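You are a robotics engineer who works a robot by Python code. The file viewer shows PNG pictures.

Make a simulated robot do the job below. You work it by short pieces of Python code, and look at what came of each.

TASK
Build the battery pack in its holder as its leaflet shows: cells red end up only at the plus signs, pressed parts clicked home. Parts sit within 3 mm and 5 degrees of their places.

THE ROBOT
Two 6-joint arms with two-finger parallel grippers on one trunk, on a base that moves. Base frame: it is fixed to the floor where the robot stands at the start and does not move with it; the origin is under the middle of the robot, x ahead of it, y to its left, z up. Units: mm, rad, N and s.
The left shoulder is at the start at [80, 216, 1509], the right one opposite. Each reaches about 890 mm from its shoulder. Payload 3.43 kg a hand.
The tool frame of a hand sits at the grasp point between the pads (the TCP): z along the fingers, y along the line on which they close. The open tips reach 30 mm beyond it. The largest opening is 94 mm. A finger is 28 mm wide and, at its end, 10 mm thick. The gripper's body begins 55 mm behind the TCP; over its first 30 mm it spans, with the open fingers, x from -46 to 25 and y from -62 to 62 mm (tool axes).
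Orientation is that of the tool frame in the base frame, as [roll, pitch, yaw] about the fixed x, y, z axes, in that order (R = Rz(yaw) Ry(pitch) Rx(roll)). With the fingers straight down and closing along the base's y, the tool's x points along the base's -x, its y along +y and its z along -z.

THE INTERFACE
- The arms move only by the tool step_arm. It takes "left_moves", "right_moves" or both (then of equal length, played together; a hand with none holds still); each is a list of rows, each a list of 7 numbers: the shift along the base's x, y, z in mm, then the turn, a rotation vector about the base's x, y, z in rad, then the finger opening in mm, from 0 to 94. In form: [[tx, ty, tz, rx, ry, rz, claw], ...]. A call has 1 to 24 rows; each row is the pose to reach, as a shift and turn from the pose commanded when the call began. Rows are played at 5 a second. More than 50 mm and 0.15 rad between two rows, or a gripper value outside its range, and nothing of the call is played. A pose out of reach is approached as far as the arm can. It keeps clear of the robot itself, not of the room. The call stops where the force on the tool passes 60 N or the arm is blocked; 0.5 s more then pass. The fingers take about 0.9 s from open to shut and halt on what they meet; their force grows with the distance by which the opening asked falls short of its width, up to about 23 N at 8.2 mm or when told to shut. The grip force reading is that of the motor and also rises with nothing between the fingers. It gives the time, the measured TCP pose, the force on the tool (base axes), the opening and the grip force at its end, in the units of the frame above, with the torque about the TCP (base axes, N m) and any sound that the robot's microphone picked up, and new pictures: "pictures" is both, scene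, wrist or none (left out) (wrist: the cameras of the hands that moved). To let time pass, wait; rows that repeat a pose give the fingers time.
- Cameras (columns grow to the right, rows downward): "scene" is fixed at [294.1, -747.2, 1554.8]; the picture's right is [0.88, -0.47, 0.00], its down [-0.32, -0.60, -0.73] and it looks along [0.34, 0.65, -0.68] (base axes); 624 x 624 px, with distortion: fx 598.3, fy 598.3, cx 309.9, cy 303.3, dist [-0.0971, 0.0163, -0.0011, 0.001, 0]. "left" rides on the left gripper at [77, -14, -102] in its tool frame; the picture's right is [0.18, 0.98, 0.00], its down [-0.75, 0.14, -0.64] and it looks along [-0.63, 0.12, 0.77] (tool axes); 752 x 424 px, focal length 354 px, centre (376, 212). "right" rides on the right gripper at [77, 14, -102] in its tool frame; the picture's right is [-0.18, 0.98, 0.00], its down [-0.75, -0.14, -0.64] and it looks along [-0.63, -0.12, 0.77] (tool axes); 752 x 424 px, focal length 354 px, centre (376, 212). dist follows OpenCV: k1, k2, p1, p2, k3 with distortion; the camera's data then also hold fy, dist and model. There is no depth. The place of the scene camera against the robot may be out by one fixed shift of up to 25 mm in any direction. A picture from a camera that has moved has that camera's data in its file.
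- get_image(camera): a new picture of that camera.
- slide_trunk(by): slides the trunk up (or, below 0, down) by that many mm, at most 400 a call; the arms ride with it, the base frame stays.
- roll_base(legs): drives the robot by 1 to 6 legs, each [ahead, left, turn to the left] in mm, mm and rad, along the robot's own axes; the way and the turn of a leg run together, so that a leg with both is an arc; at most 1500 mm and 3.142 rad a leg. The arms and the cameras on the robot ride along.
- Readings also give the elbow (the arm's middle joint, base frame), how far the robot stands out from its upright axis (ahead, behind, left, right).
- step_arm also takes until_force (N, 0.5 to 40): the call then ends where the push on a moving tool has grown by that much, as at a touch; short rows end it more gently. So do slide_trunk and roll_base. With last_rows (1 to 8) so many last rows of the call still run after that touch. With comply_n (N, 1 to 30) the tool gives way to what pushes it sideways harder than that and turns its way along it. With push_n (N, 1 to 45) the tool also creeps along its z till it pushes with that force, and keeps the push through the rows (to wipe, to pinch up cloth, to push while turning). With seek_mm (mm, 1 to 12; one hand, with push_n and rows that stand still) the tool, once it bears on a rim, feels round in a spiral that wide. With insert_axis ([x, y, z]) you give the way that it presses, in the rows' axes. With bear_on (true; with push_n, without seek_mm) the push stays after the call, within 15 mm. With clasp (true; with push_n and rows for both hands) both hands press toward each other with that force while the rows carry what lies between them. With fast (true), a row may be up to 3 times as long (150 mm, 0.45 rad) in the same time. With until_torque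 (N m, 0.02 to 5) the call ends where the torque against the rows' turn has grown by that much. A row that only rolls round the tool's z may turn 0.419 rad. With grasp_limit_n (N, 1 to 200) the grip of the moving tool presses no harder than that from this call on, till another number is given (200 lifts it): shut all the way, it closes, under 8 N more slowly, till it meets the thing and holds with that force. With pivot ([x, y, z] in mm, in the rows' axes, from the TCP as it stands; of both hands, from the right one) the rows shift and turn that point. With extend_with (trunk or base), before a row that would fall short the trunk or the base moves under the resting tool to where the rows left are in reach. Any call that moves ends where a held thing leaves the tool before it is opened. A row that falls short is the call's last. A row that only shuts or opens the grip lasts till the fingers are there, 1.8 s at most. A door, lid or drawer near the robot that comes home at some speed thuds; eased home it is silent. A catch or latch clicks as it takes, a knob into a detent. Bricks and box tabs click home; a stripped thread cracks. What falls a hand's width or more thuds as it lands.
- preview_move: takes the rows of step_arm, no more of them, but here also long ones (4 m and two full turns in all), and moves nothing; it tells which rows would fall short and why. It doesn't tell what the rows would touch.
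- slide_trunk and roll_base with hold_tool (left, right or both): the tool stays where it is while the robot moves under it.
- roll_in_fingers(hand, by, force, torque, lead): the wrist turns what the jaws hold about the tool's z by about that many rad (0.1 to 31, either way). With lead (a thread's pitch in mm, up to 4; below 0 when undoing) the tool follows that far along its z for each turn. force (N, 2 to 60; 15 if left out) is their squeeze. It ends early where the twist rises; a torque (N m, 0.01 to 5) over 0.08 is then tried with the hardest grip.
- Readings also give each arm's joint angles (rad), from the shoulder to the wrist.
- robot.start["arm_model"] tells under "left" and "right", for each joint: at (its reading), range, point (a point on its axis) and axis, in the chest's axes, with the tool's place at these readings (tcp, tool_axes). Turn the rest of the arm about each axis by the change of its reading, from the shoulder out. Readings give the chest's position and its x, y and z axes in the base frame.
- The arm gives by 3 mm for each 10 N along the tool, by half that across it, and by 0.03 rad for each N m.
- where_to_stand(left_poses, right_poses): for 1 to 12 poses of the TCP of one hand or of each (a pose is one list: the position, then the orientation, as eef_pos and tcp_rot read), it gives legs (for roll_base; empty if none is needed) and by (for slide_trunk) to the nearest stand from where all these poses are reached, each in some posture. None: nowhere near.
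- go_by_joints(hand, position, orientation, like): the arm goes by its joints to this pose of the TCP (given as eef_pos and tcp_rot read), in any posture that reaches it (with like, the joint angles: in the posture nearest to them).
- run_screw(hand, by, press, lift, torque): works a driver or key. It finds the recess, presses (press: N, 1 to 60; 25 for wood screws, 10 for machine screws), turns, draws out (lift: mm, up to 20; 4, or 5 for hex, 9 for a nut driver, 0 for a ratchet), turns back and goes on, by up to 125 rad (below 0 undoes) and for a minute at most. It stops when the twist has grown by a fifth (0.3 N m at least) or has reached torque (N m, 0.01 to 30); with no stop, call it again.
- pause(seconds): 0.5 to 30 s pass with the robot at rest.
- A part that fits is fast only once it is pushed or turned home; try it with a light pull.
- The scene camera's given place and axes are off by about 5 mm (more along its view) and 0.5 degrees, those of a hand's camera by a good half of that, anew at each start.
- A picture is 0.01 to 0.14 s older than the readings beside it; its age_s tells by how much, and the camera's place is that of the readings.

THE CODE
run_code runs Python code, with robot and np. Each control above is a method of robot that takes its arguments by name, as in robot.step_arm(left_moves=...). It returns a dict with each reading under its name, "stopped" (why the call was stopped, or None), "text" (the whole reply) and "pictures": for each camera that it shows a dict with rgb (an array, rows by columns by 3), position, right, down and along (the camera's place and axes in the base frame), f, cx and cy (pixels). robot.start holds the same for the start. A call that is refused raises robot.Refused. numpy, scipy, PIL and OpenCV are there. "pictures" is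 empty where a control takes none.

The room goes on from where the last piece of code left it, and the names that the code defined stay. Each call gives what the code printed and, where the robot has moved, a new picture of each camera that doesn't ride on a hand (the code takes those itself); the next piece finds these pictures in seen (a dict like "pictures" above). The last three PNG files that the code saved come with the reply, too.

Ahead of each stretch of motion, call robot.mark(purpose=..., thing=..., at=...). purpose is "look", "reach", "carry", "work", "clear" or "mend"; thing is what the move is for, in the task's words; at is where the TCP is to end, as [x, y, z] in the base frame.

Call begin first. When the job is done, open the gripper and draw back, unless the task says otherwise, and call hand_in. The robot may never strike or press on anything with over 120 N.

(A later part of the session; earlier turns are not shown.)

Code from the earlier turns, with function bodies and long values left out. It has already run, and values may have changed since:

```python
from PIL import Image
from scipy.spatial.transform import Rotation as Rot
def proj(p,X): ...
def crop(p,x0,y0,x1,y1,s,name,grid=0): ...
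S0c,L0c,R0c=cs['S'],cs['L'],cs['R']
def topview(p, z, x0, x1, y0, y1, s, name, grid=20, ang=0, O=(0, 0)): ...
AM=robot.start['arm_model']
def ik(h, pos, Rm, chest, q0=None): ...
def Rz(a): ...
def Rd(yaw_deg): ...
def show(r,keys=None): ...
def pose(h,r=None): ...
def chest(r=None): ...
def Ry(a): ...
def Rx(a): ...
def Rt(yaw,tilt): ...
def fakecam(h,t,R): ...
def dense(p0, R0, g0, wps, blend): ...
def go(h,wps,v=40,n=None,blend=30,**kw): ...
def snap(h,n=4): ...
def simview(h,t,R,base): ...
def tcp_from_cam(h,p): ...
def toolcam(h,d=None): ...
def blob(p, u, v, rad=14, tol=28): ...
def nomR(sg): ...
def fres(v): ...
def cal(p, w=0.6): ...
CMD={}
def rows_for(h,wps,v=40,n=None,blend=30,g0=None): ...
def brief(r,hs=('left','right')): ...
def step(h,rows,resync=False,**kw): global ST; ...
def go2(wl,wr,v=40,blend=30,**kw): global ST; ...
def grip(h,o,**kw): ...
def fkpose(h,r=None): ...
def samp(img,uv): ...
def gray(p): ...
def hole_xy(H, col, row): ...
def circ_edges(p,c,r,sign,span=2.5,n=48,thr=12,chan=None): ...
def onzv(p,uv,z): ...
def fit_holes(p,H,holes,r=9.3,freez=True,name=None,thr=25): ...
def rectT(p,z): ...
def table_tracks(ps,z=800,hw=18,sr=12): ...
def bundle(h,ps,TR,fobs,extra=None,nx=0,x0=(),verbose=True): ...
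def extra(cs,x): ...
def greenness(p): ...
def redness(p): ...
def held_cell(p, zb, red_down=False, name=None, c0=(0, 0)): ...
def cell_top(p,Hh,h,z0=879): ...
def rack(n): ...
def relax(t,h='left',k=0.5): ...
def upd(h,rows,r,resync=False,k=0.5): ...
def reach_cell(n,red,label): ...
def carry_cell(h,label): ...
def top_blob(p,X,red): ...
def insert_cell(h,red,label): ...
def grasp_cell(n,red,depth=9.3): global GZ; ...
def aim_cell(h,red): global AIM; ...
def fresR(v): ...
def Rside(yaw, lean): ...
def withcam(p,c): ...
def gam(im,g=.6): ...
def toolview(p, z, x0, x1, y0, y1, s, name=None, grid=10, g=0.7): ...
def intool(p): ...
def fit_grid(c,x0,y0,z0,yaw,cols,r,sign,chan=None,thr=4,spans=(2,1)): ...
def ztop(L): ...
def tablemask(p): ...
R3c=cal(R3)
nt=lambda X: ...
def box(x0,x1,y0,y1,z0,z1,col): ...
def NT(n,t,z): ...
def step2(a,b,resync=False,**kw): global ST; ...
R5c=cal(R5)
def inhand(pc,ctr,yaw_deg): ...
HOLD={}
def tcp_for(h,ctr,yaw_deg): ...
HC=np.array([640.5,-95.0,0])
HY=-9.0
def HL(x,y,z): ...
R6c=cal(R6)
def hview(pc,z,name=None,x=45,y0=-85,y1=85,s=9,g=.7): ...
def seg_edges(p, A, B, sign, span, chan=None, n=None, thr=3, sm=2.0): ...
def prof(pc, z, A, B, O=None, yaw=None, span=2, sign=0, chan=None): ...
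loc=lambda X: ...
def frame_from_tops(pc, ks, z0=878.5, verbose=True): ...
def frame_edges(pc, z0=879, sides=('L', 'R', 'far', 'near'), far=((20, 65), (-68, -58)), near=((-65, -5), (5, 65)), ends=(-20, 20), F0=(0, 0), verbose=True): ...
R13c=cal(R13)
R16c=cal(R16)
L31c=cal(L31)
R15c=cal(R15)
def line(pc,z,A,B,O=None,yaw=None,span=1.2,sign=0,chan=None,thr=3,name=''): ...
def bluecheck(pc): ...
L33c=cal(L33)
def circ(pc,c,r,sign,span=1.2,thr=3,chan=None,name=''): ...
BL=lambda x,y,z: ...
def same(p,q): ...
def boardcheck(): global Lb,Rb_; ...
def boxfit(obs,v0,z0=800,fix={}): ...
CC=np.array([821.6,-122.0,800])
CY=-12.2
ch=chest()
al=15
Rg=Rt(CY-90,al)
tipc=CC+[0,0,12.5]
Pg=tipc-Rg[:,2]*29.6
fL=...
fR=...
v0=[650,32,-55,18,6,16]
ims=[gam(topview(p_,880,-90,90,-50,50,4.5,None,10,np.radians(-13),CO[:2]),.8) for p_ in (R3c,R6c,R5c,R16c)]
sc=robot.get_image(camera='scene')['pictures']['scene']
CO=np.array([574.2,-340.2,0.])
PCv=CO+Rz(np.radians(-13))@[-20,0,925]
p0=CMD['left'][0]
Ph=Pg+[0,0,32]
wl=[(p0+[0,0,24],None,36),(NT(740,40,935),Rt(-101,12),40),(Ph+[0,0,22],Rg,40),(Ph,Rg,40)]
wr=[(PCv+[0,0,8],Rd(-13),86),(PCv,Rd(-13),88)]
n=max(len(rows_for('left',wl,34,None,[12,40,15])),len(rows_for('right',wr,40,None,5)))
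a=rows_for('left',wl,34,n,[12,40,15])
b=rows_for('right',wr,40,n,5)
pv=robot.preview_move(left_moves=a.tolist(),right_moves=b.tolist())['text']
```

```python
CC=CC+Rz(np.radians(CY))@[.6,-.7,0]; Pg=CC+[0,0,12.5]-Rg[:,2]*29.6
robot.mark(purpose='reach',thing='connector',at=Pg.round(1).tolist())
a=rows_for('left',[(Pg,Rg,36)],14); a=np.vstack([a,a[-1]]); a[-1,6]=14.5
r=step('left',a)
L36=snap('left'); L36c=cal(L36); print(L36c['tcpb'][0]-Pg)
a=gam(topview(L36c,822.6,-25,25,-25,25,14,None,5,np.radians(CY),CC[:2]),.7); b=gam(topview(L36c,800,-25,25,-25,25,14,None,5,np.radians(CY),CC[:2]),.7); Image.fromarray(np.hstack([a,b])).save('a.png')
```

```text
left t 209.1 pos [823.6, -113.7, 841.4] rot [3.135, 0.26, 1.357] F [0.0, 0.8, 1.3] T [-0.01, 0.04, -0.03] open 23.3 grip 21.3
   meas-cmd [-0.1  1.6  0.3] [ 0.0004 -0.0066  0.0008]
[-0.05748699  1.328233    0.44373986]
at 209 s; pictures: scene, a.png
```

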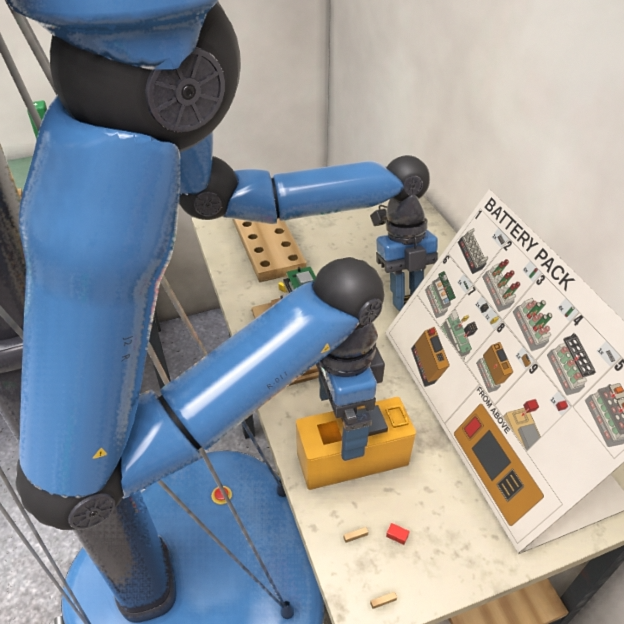

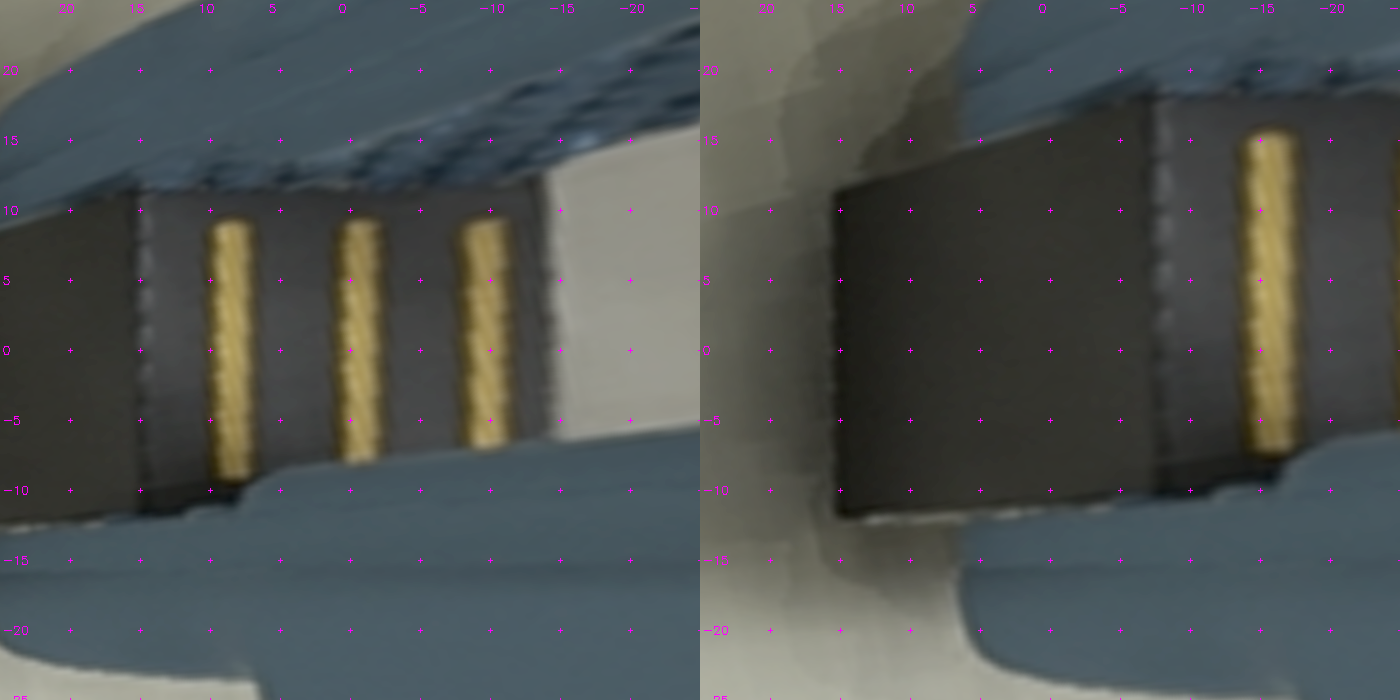

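```python
HOLD['left']=inhand(L36c,CC+Rz(np.radians(CY))@[-.2,.45,0],CY); print(HOLD['left'][0])
Pt,Rt_=tcp_for('left',HL(0.3,-36,903.5),HY+90-0.3); print(Pt,loc(Pt))
p0,R0_=CMD['left']
Rm_=lambda f:Rz(np.radians(f*(HY+90-.3-CY)))@R0_
wl=[(p0+NT(-4,4,50),R0_,14.5),(NT(775,22,945),Rm_(.1),14.5),(Pt+[0,0,11],Rt_,14.5),(Pt,Rt_,14.5)]
a=rows_for('left',wl,42,None,[25,30,8]); print(len(a))
for x in a: print(nt(p0+x[:3]),np.degrees(x[5]).round(),loc(p0+x[:3]+Rot.from_rotvec(x[3:6]).as_matrix()@R0_@HOLD['left'][0]))
pv=robot.preview_move(left_moves=a.tolist())['text']; print(pv[:400])
```

```text
[ 2.47583689 -0.12257083 42.32308352]
[ 626.75710322 -129.36561982  945.03514432] [ -8.2  -36.09 945.04]
15
[829.9  18.  860. ] 0.0 [181.96   2.37 818.48]
[821.2  20.4 894.1] 1.0 [173.41   4.75 852.62]
[793.7  21.4 925.7] 6.0 [146.7    5.8  884.13]
[770.4  18.6 941.5] 14.0 [124.53   3.15 899.96]
[754.8  14.2 946.2] 22.0 [110.06  -0.92 904.68]
[741.4   9.3 947.7] 30.0 [ 97.81  -5.28 906.2 ]
[728.4   4.4 948.8] 38.0 [ 85.81  -9.54 907.25]
[ 7.154e+02 -5.000e-01  9.498e+02] 46.0 [ 73.72 -13.67 908.31]
[702.4  -5.4 950.9] 54.0 [ 61.51 -17.68 909.37]
[689.3 -10.3 952. ] 62.0 [ 49.17 -21.59 910.43]
[676.3 -15.2 953. ] 70.0 [ 36.68 -25.41 911.49]
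[663.3 -20.1 954.1] 78.0 [ 24.04 -29.17 912.55]
[650.3 -25.  955.1] 86.0 [ 11.24 -32.88 913.6 ]
[641.2 -28.4 954.5] 92.0 [  2.18 -35.47 912.96]
[639.3 -29.1 945. ] 93.0 [ 3.000e-01 -3.600e+01  9.035e+02]
every row is in reach
at 209 s; pictures: scene
```

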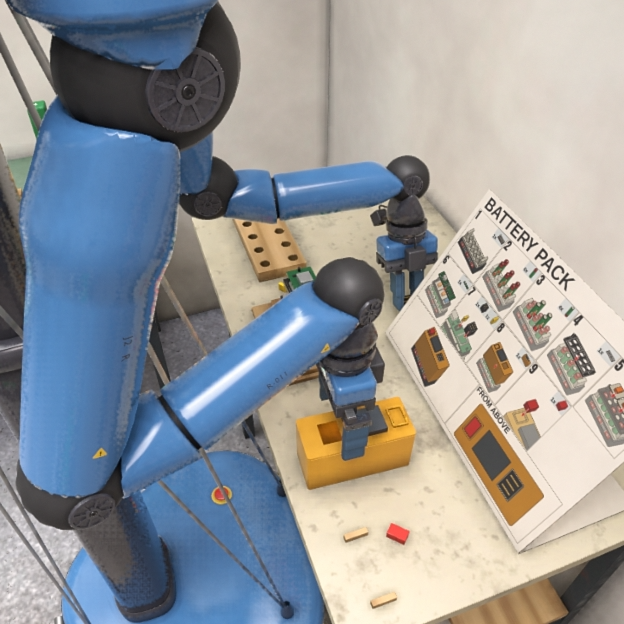

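```python
robot.mark(purpose='carry',thing='connector',at=Pt.round(1).tolist())
r=step('left',a)
L37=snap('left'); L37c=cal(L37); t,R=L37c['tcpb']; Cb=t+R@HOLD['left'][0]; print(loc(Cb),np.degrees(Rot.from_matrix(R@HOLD['left'][1]).as_euler('xyz')).round(2))
Image.fromarray(gam(L37['rgb'])).resize((1504,848),Image.LANCZOS).save('a.png')
ims=[gam(topview(L37c,z,-32,32,-62,-10,11,None,5,np.radians(HY),HC[:2]),.7) for z in (894,899.5,Cb[2])]
Image.fromarray(np.hstack(ims)).save('b.png')
```

```text
left t 212.6 pos [626.3, -130.5, 944.9] rot [-3.141, 0.266, 2.976] F [0.5, -0.5, 0.0] T [-0.04, 0.01, -0.01] open 23.0 grip 20.0
   meas-cmd [-0.5 -1.1 -0.1] [-0.0079 -0.0045 -0.0024]
[ 2.0000e-02 -3.7300e+01  9.0372e+02] [-0.33  0.28 80.53]
at 213 s; pictures: scene, a.png, b.png
```

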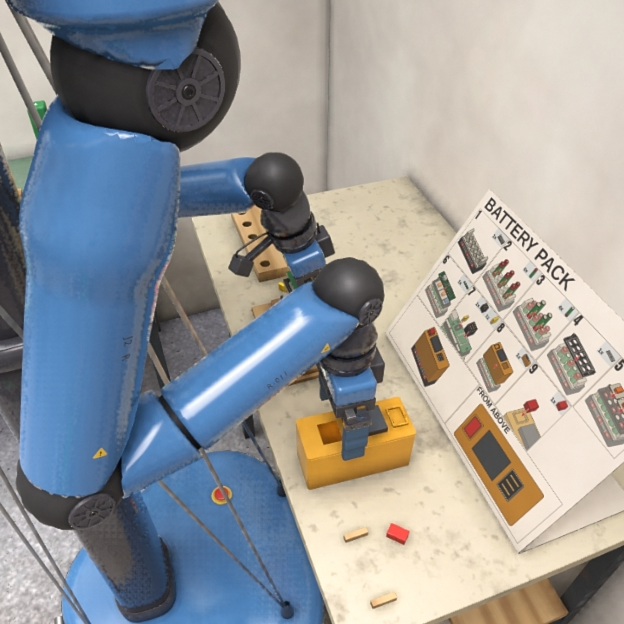

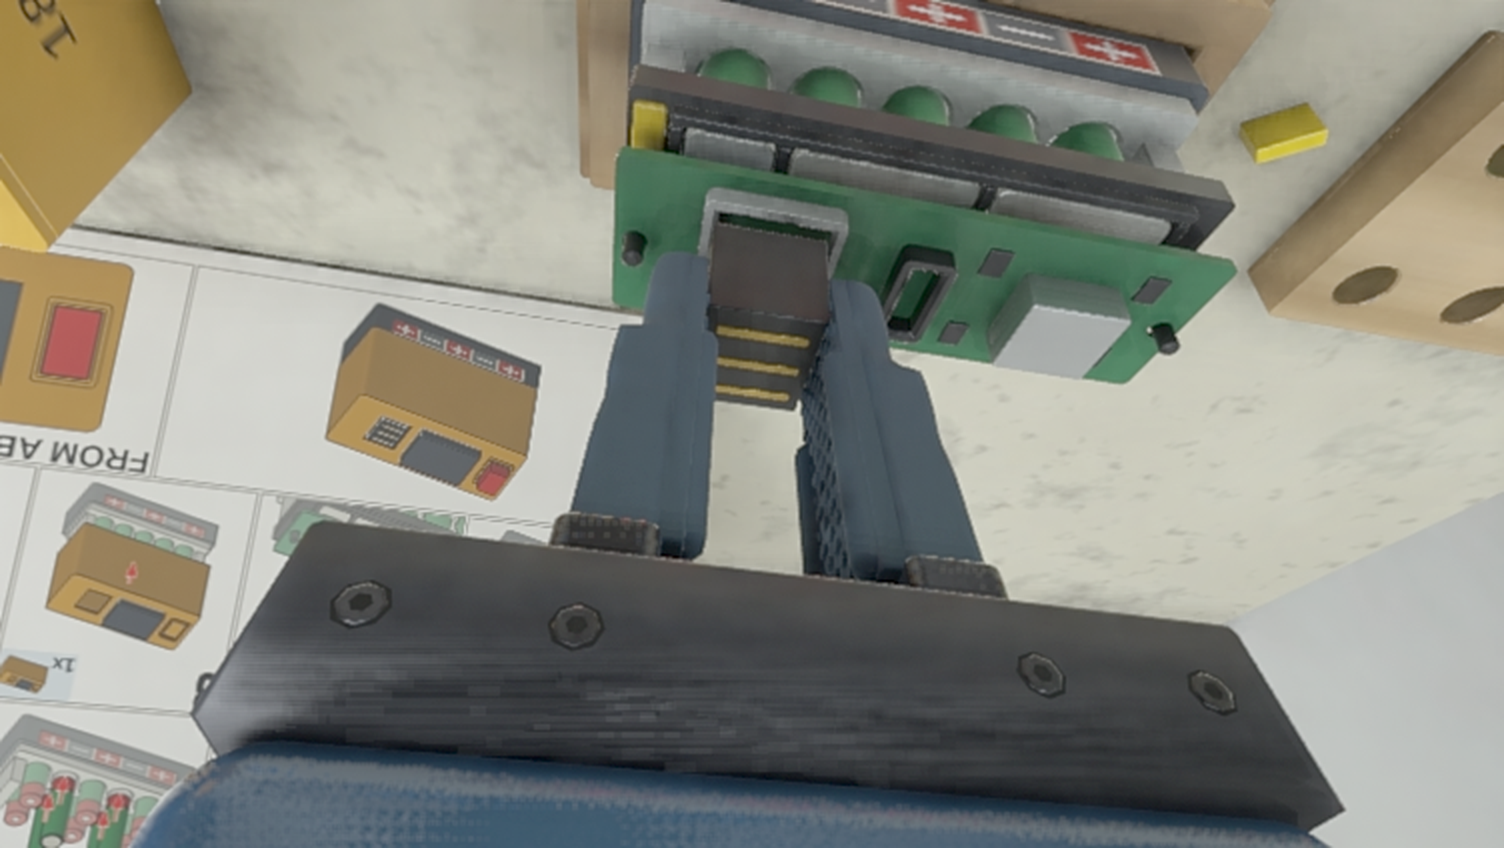

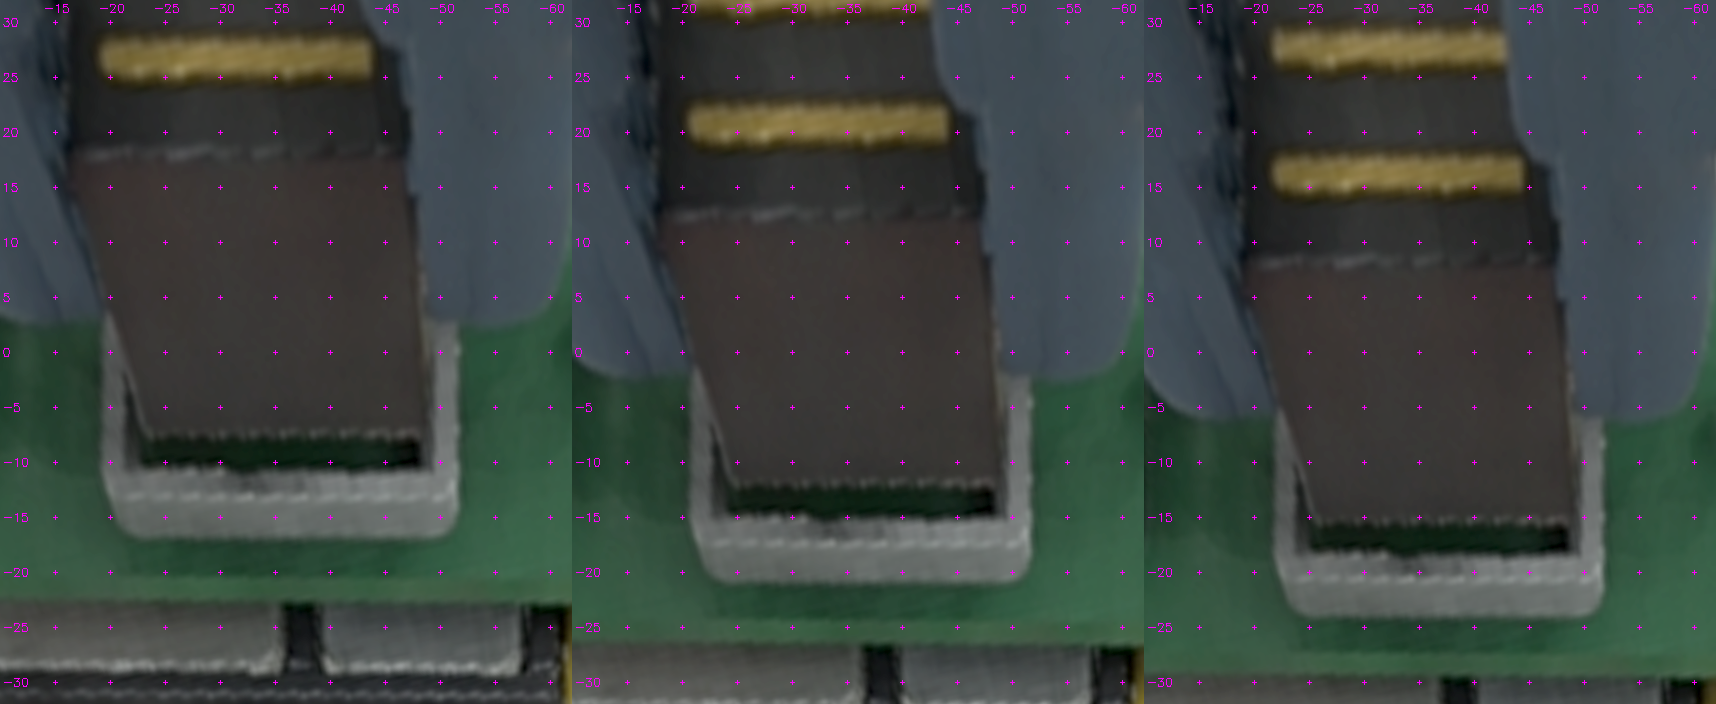

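```python
pc=L37c
a=hview(pc,894,None,35,-80,80,9); Image.fromarray(a).save('a.png')
grn=pc['rgbf'][...,1]-pc['rgbf'][...,0]
for z in (894,):
    line(pc,z,(23,5),(23,22),span=2,chan=grn,name='far'); line(pc,z,(23,55),(23,66),span=2,chan=grn,name='far')
    line(pc,z,(-15,71),(15,71),span=2,chan=grn,name='L'); line(pc,z,(-15,-71),(15,-71),span=2,chan=grn,name='R')
    for y0,y1 in ((-55,-40),(-30,5),(15,55)): line(pc,z-3,(-20.5,y0),(-20.5,y1),span=2,chan=grn,name='near bottom')
    line(pc,z,(-17,-48),(-17,-24),span=1.5,chan=grn,name='white base')
line(pc,899.5,(-14,-21),(-4,-21),span=1.5,chan=grn,name='white L'); line(pc,899.5,(-14,-51.5),(-4,-51.5),span=1.5,chan=grn,name='white R')
line(pc,Cb[2],(-15.3,-47),(-15.3,-27),span=1.2,sign=0,name='conn bottom')
```

```text
far x = 23.38 at y 13.5 yaw 0.76 n 34 32
far x = 23.64 at y 60.5 yaw -1.39 n 19 17
L y = 70.54 at x 0.0 yaw -0.71 n 53 44
R y = -70.89 at x 0.0 yaw -0.48 n 60 55
near bottom x = -20.64 at y -47.5 yaw -0.45 n 30 30
near bottom x = -20.38 at y -12.5 yaw -0.36 n 70 70
near bottom x = -19.95 at y 35.0 yaw -0.64 n 80 72
white base x = -17.04 at y -36.0 yaw -0.32 n 48 48
white L y = -20.56 at x -9.0 yaw -0.69 n 20 20
white R y = -51.87 at x -9.0 yaw -0.0 n 20 20
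conn bottom x = -15.6 at y -37.0 yaw -0.22 n 40 40
at 213 s; pictures: a.png
```

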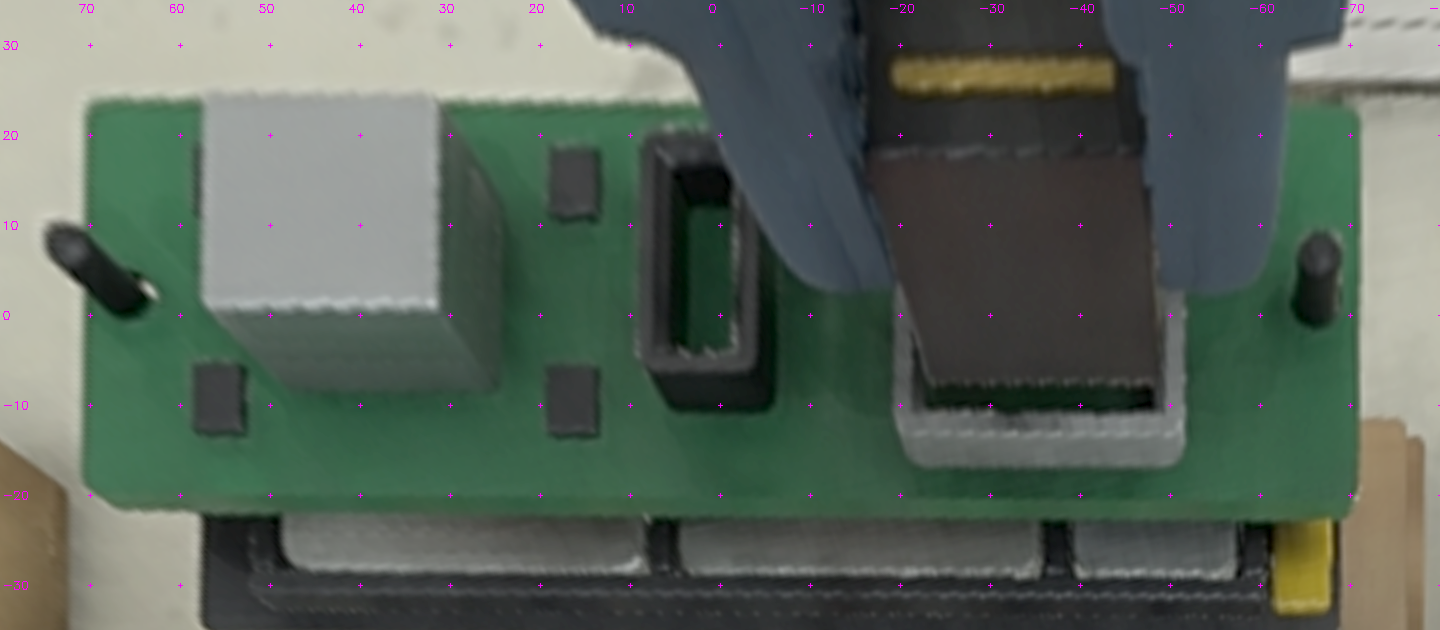

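```python
for p_ in (L36c,L37c):
    q=dict(L36c); q['rgb']=p_['rgb']; q['rgbf']=p_['rgbf']; yel=q['rgbf'][...,0]-q['rgbf'][...,2]
    for y in (8.5,-.7,-9.7):
        a=line(q,823,(-6,y+1.4),(8,y+1.4),CC,CY,1.2,-1,yel,name='strip+'); 
    line(q,800,(-9,15.4),(9,15.4),CC,CY,1.5,0,name='bottom')
ims=[gam(crop(p_,335,95,435,215,7,'a.png',10),.6) for p_ in (L36c,L37c)]; Image.fromarray(np.hstack(ims)).save('a.png')
```

```text
strip+ y = 10.1 at x 1.0 yaw 0.63 n 28 28
strip+ y = 1.06 at x 1.0 yaw 0.27 n 28 28
strip+ y = -7.9 at x 1.0 yaw 0.8 n 28 28
bottom y = 15.56 at x 0.0 yaw 0.67 n 36 36
strip+ y = 10.21 at x 1.0 yaw 0.95 n 28 28
strip+ y = 1.1 at x 1.0 yaw 0.38 n 28 28
strip+ y = -7.83 at x 1.0 yaw 0.76 n 28 28
bottom y = 16.01 at x 0.0 yaw 0.14 n 36 35
at 213 s; pictures: a.png
```

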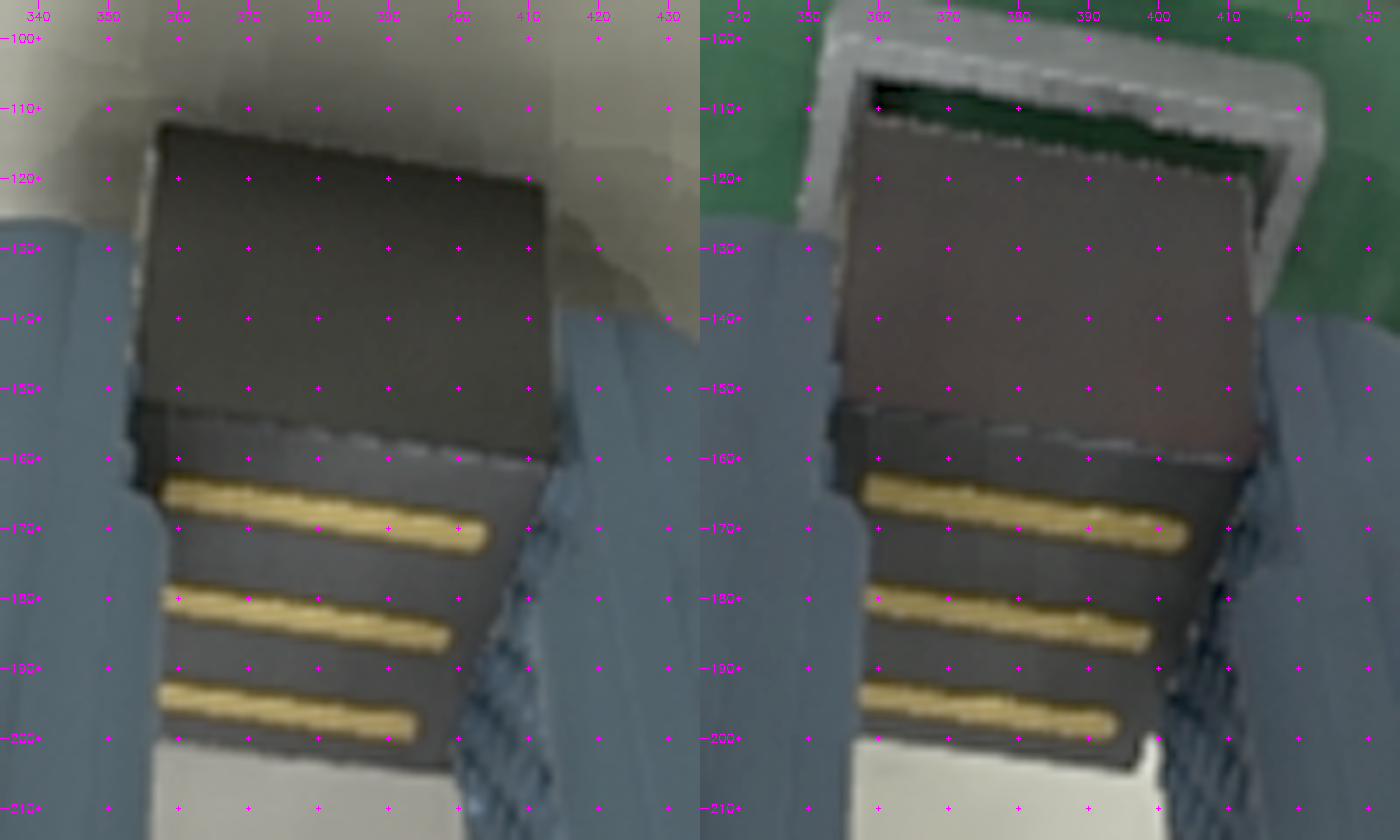

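```python
d=Rz(np.radians(HY))@[1.45,0.6,0]; th=np.radians(-.25)
robot.mark(purpose='carry',thing='connector',at=(t+d+[0,0,-9.5]).round(1).tolist())
rows=[[d[0]*.8,d[1]*.8,-.5,0,0,th,14.5]]+[[d[0],d[1],z,0,0,th,14.5] for z in (-2,-3.5,-5,-6.5,-8,-9.5,-11,-12.5)]
r=step('left',rows,until_force=3); print(r.get('heard'))
L38=snap('left'); L38c=cal(L38); t,R=L38c['tcpb']; Cb=t+R@HOLD['left'][0]; print(loc(Cb))
ims=[gam(topview(L38c,z,-32,32,-62,-10,11,None,5,np.radians(HY),HC[:2]),.7) for z in (894,899.5)]
Image.fromarray(np.hstack(ims)).save('b.png')
```

```text
left t 214.2 pos [628.4, -131.5, 939.5] rot [-3.141, 0.264, 2.976] F [0.0, 0.1, -0.4] T [0.01, 0.01, 0.02] open 23.0 grip 20.7
  stopped: stopped in row 6 (left hand): the force on the tool changed by as much as was asked; the commanded pose now lies on the row's line, as far along as the tool got {'stopped in row 6 (left hand)': "the force on the tool changed by as much as was asked; the commanded pose now lies on the row's line, as far along as the tool got"}
   meas-cmd [ 0.3 -1.9  7. ] [-0.0036 -0.0003  0.0032]
None
[  2.17 -37.68 898.2 ]
at 214 s; pictures: scene, b.png
```

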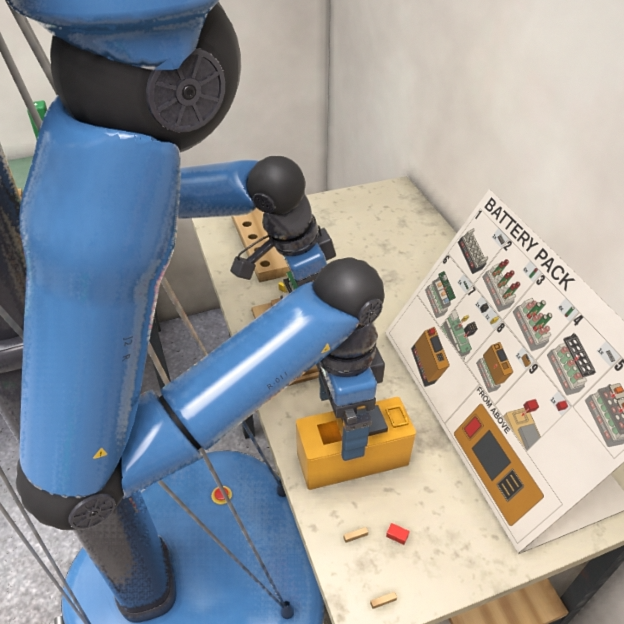

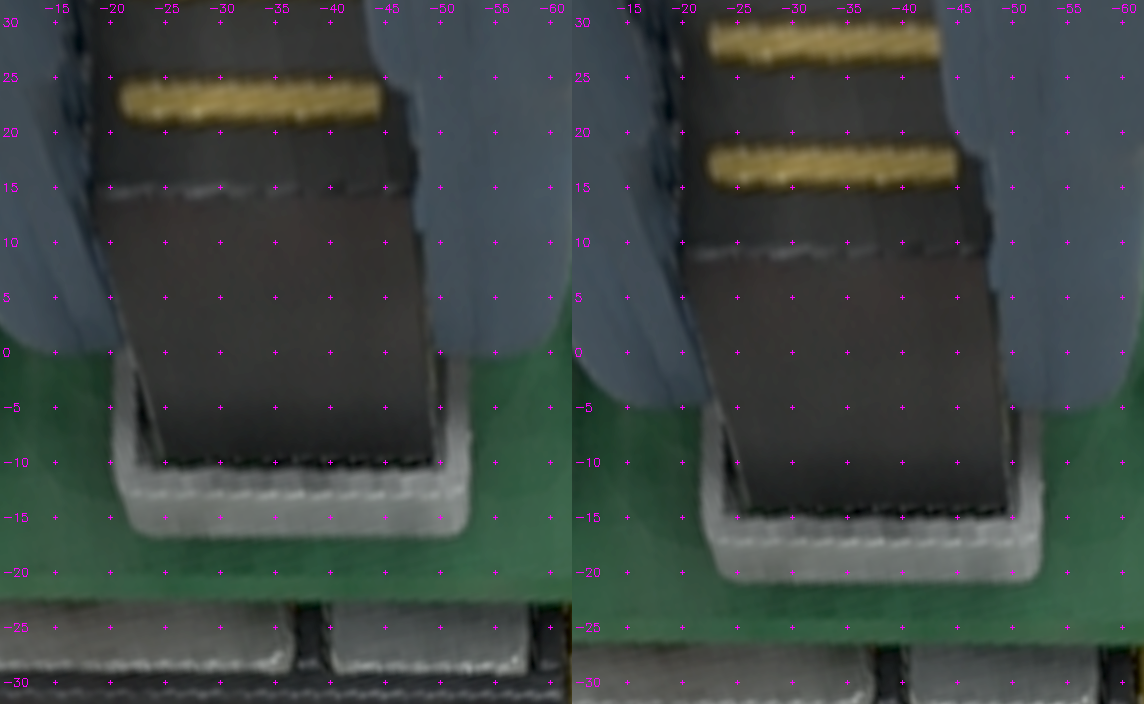

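```python
d=Rz(np.radians(HY))@[-0.4,0.4,0]
robot.mark(purpose='work',thing='connector',at=(t+d+[0,0,-4.2]).round(1).tolist())
rows=[[d[0],d[1],z,0,0,0,14.5] for z in (-.7,-2,-3.5,-5,-6.5,-8,-9.5)]
r=step('left',rows,until_force=12); print(r.get('heard'))
L39=snap('left'); L39c=cal(L39); t,R=L39c['tcpb']; Cb=t+R@HOLD['left'][0]; print(loc(Cb))
ims=[gam(topview(L39c,z,-32,32,-62,-10,11,None,5,np.radians(HY),HC[:2]),.7) for z in (894,899.5)]
Image.fromarray(np.hstack(ims)).save('b.png')
```

```text
left t 216.3 pos [629.5, -130.2, 935.9] rot [3.14, 0.266, 2.976] F [-0.6, 0.2, 1.0] T [0.03, -0.01, -0.01] open 23.0 grip 20.6
  stopped: stopped in row 7 (left hand): the force on the tool changed by as much as was asked; the commanded pose now lies on the row's line, as far along as the tool got {'heard': 'snap', 'stopped in row 7 (left hand)': "the force on the tool changed by as much as was asked; the commanded pose now lies on the row's line, as far along as the tool got"}
   meas-cmd [1.4 0.8 5.9] [ 0.0018 -0.0023  0.0006]
snap
[  2.86 -37.43 894.85]
at 216 s; pictures: scene, b.png
```

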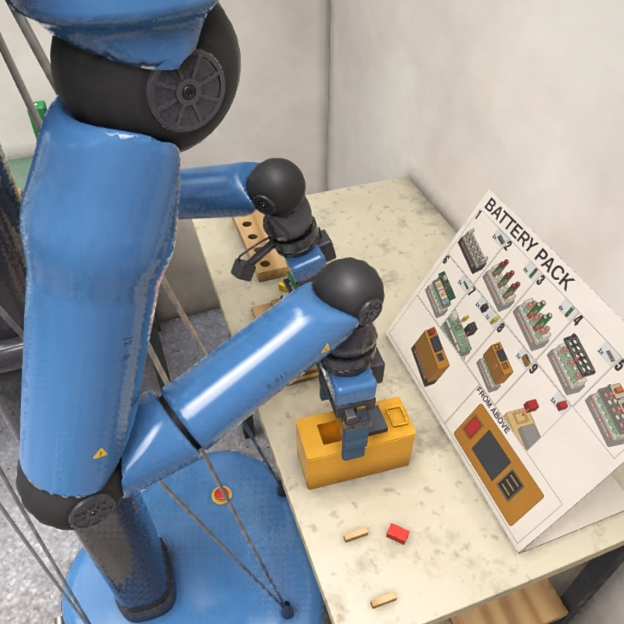

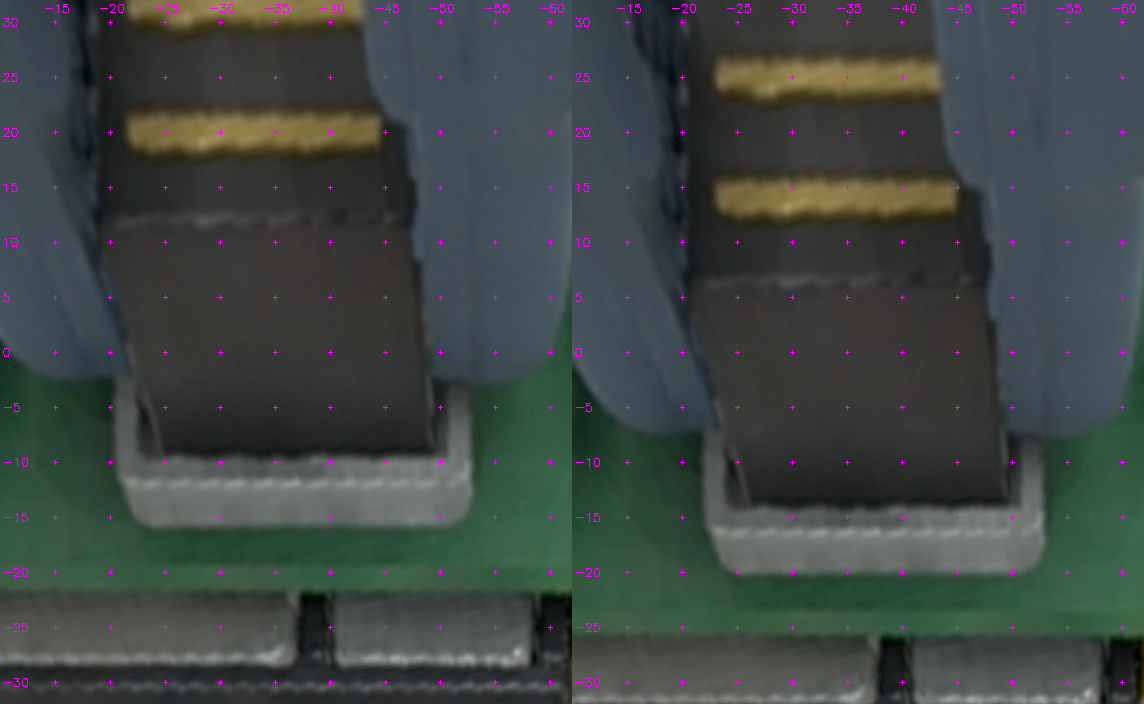

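```python
FC=np.array([649.3,31.4,800]); FY=-65.2
Rf=Rt(FY,10); Pf=FC+[0,0,9.2]-Rf[:,2]*29.6; Ph=Pf+[0,0,18]
p0,R0_=CMD['left']
wl=[(p0+[0,0,20],R0_,34),(HL(-10,80,p0[2]+12),Rt(-50,12),22),(Pf+[0,0,75],Rf,18),(Ph,Rf,18)]
a=rows_for('left',wl,38,None,[7,30,25],g0=34); print(len(a))
for x in a:
    R_=Rot.from_rotvec(x[3:6]).as_matrix()@R0_; print(loc(p0+x[:3]+R_@[14,0,29.6]),np.degrees(x[5]).round(),loc(p0+x[:3]+R_@[-46,-48,-55]),x[6].round())
a=np.vstack([[0,0,0,0,0,0,34],a])
pv=robot.preview_move(left_moves=a.tolist())['text']; print(pv[:400])
```

```text
12
[-11.1  -36.07 919.21] -0.0 [  24.08  -84.58 1016.53] 34.0
[-11.93 -19.63 922.6 ] -6.0 [  19.15  -71.57 1019.54] 32.0
[-1.2840e+01  1.1000e-01  9.2136e+02] -12.0 [  12.92  -55.4  1017.88] 30.0
[-13.65  19.86 920.11] -19.0 [   6.4   -38.59 1016.26] 28.0
[-14.38  39.6  918.88] -25.0 [-3.30000e-01 -2.11000e+01  1.01468e+03] 26.0
[-15.02  59.37 917.51] -32.0 [  -7.2    -2.89 1013.03] 25.0
[-15.76  79.73 913.51] -39.0 [ -14.28   16.48 1008.68] 23.0
[-16.73 101.11 904.92] -45.0 [-21.64  37.34 999.63] 21.0
[-18.   123.69 889.91] -52.0 [-29.27  59.81 984.01] 19.0
[-18.75 137.57 859.39] -56.0 [-33.91  73.97 953.12] 18.0
[-18.75 137.68 835.16] -56.0 [-33.94  74.08 928.89] 18.0
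[-18.75 137.68 824.77] -56.0 [-33.94  74.08 918.5 ] 18.0
every row is in reach
at 216 s; pictures: scene
```

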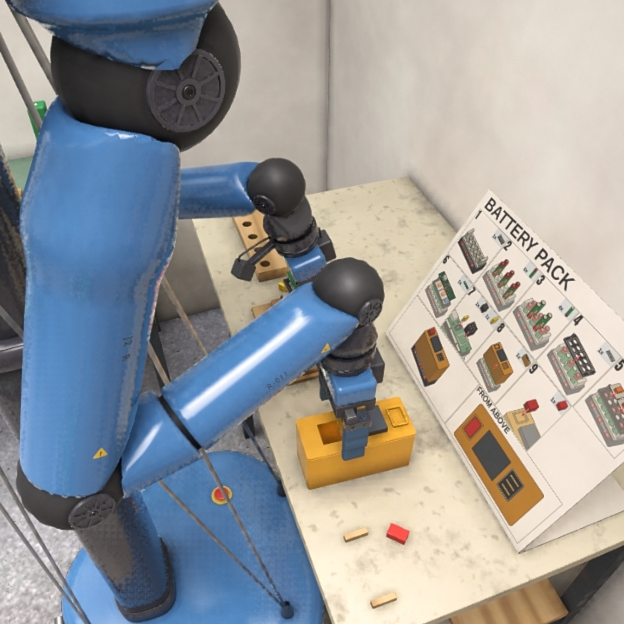

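```python
a2=a[1:].copy(); a2[0,2]=25; a2[1,2]+=5; a2[2,2]+=3; a2[3,2]+=1.5
a2=np.vstack([[0,0,0,0,0,0,34],[0,0,13,0,0,0,34],a2])
pv=robot.preview_move(left_moves=a2.tolist())['text']; print(pv[:400])
if pv.startswith('every'):
    robot.mark(purpose='clear',thing='connector',at=(p0+[0,0,25]).round(1).tolist())
    robot.mark(purpose='reach',thing='fuse',at=Ph.round(1).tolist())
    r=step('left',a2)
    L40=snap('left'); L40c=cal(L40); print(L40c['tcpb'][0]-Ph)
    Image.fromarray(gam(L40['rgb'])).resize((1504,848),Image.LANCZOS).save('a.png')
    ims=[gam(topview(L40c,z,-22,22,-16,16,16,None,5,np.radians(FY),FC[:2]),.7) for z in (800,815.2)]
    Image.fromarray(np.hstack(ims)).save('b.png')
```

```text
every row is in reach
left t 220.3 pos [645.5, 37.6, 857.9] rot [3.14, 0.169, 1.999] F [0.1, 0.0, 0.1] T [0.0, 0.02, 0.04] open 18.8 grip 0.0
   meas-cmd [-1.6  1.5  1.5] [ 0.0057  0.0009 -0.0044]
[-1.82792334  1.54020401  1.74482605]
at 220 s; pictures: scene, a.png, b.png
```

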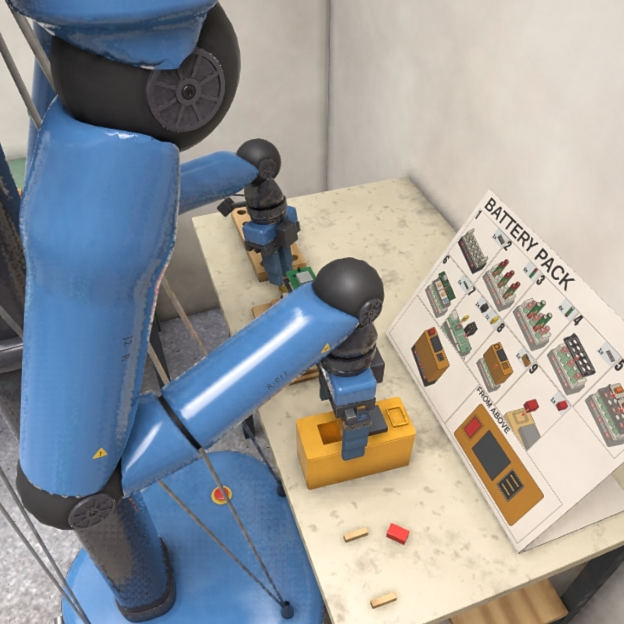

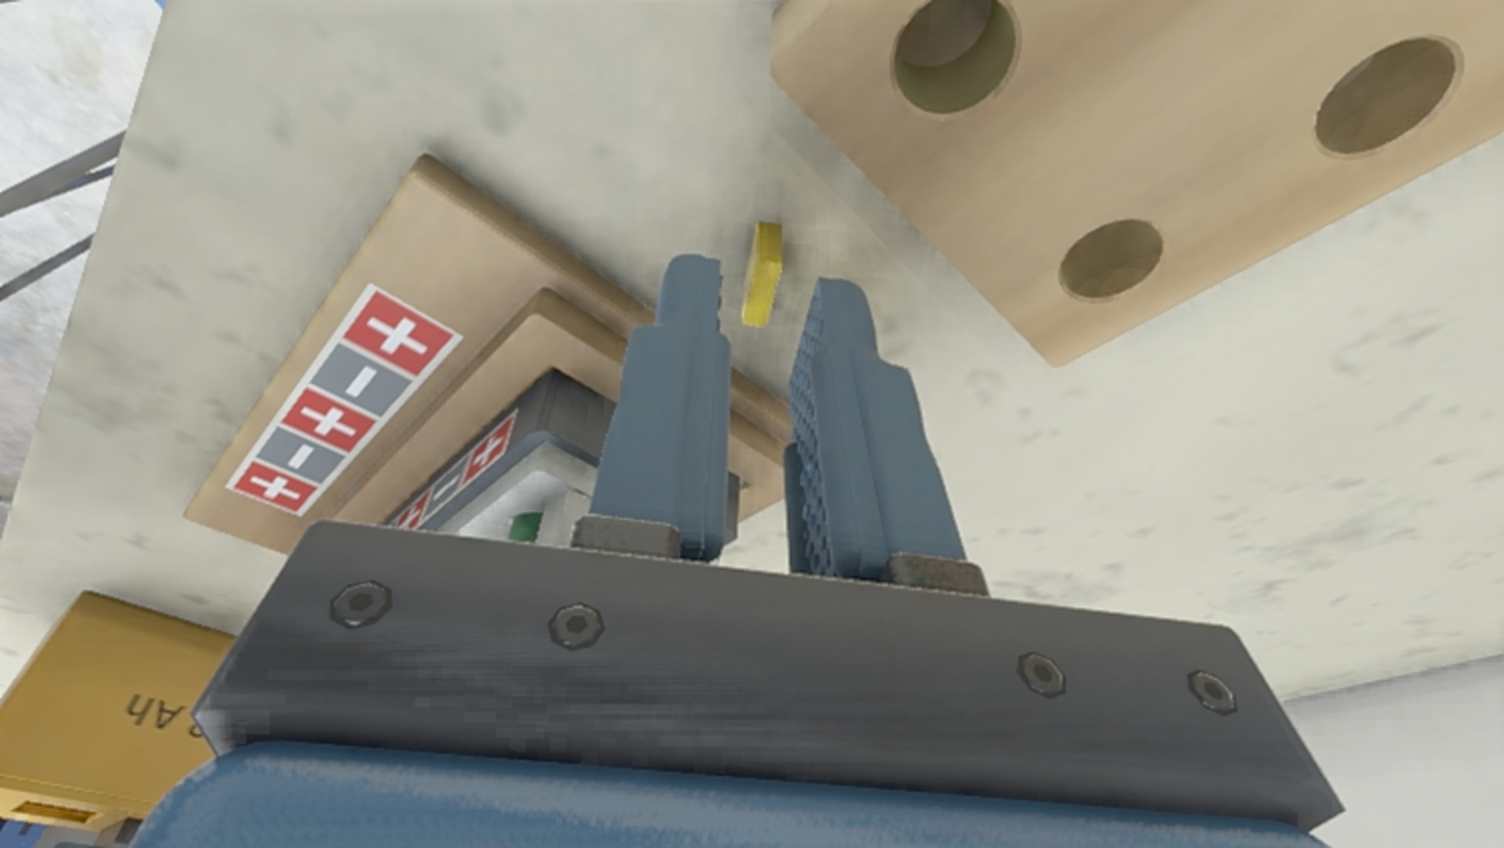

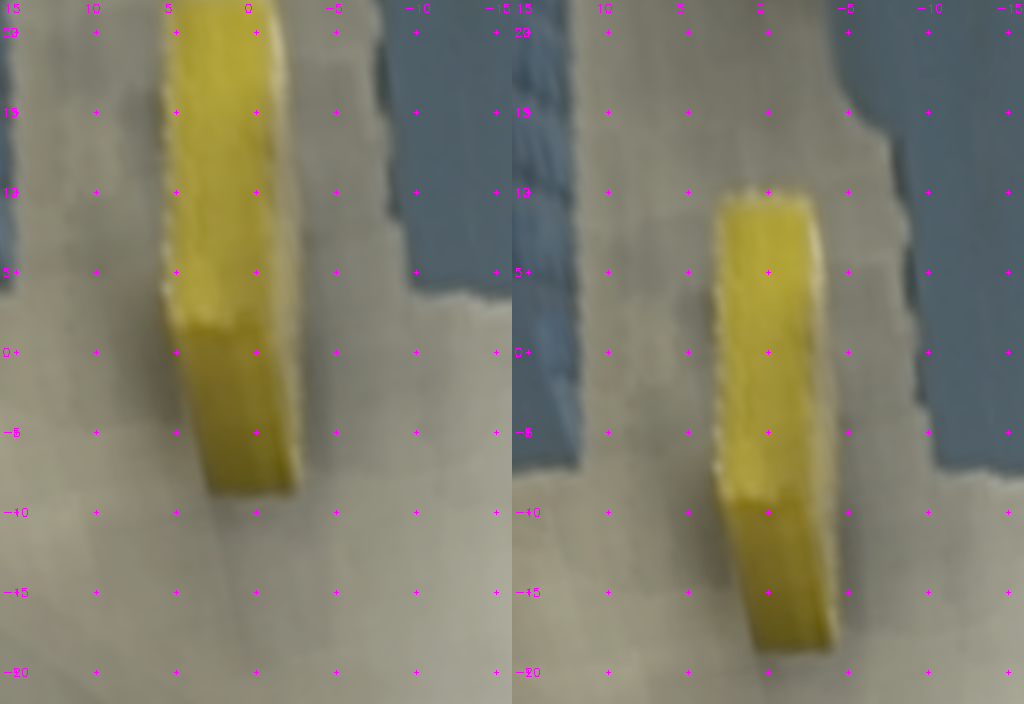

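```python
FC=FC+Rz(np.radians(FY))@[.4,.3,0]; FY=-65.5; Rf=Rt(FY,10); Pf=FC+[0,0,9.0]-Rf[:,2]*29.6
robot.mark(purpose='reach',thing='fuse',at=Pf.round(1).tolist())
a=rows_for('left',[(Pf,Rf,14)],8)
r=step('left',a)
L41=snap('left'); L41c=cal(L41); t,R=L41c['tcpb']; print(Rz(np.radians(-FY))@(t+R[:,2]*29.6-FC))
ims=[gam(topview(L41c,z,-22,22,-16,16,16,None,5,np.radians(FY),FC[:2]),.7) for z in (800,809,815.2)]
Image.fromarray(np.hstack(ims)).save('b.png')
```

```text
left t 221.5 pos [648.4, 35.1, 836.4] rot [-3.141, 0.169, 1.999] F [-0.2, 0.4, -0.1] T [0.0, 0.01, -0.04] open 14.5 grip 0.1
   meas-cmd [ 0.8 -0.7 -1.8] [0.0048 0.0028 0.0005]
[0.43496293 0.07727086 7.52150218]
at 222 s; pictures: scene, b.png
```

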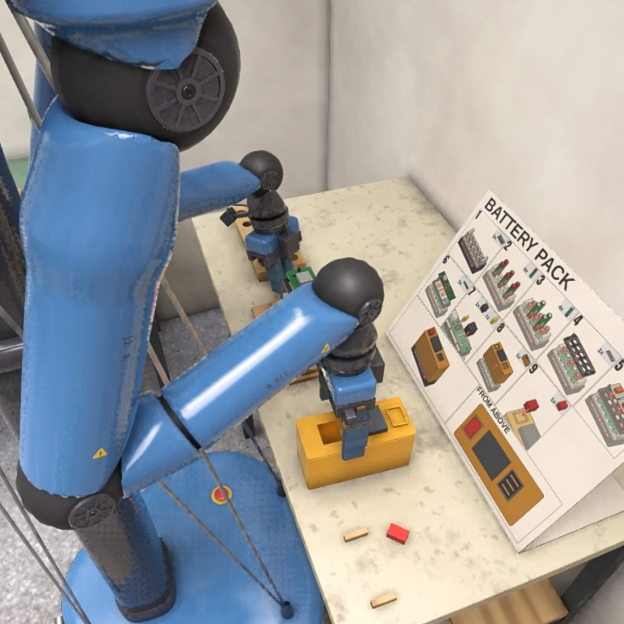

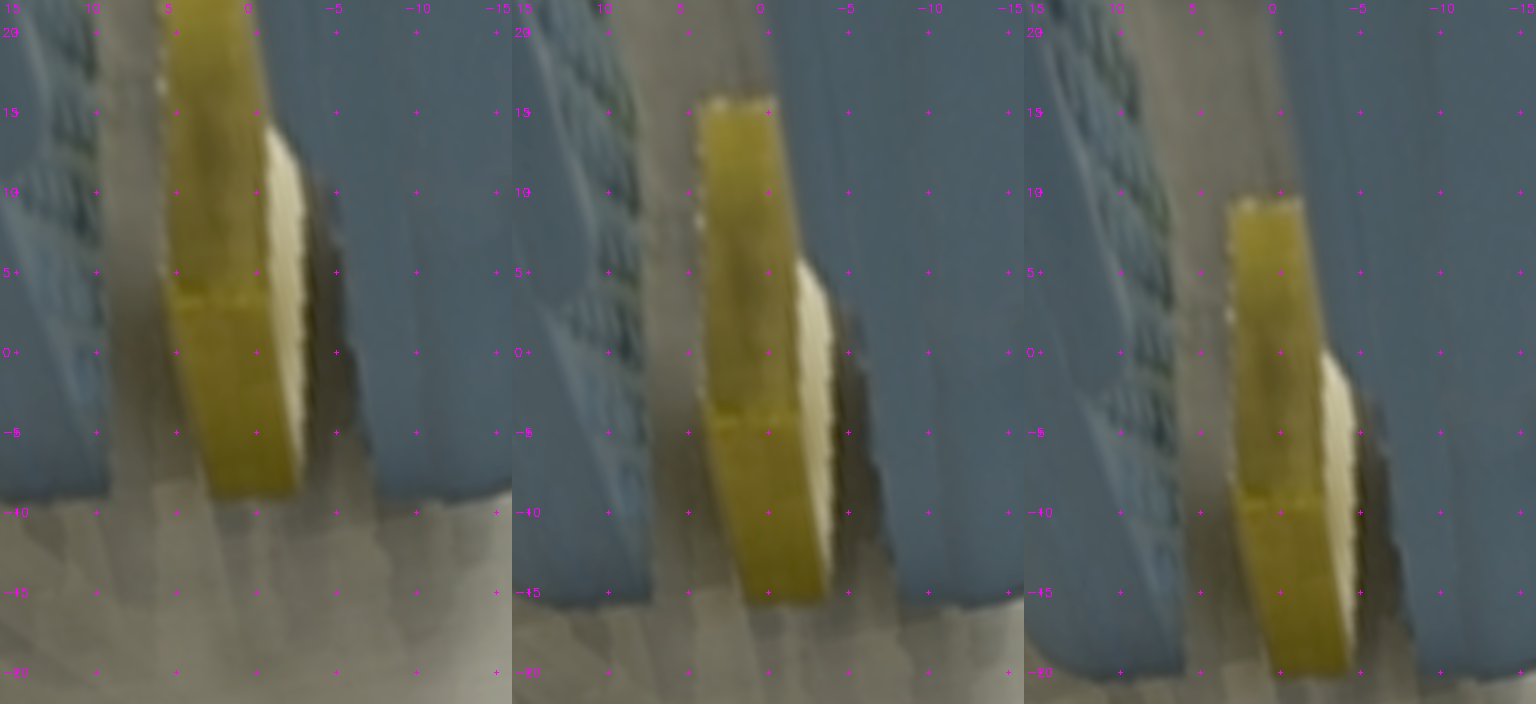

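```python
r=step('left',[[0,0,1.9,0,0,0,10],[0,0,1.9,0,0,0,0]])
L42=snap('left'); L42c=cal(L42); t,R=L42c['tcpb']; print(Rz(np.radians(-FY))@(t+R[:,2]*29.6-FC))
ims=[gam(topview(L42c,z,-22,22,-16,16,16,None,5,np.radians(FY),FC[:2]),.7) for z in (800,815.2)]
Image.fromarray(np.hstack(ims)).save('b.png')
```

```text
left t 222.4 pos [647.5, 34.3, 838.6] rot [-3.141, 0.169, 1.999] F [0.3, -0.6, 0.4] T [0.02, -0.01, -0.01] open 5.1 grip 23.1
   meas-cmd [-0.5 -1.2 -0.6] [0.0024 0.0014 0.0002]
[ 1.22123881 -0.55210503  9.43295824]
at 222 s; pictures: scene, b.png
```

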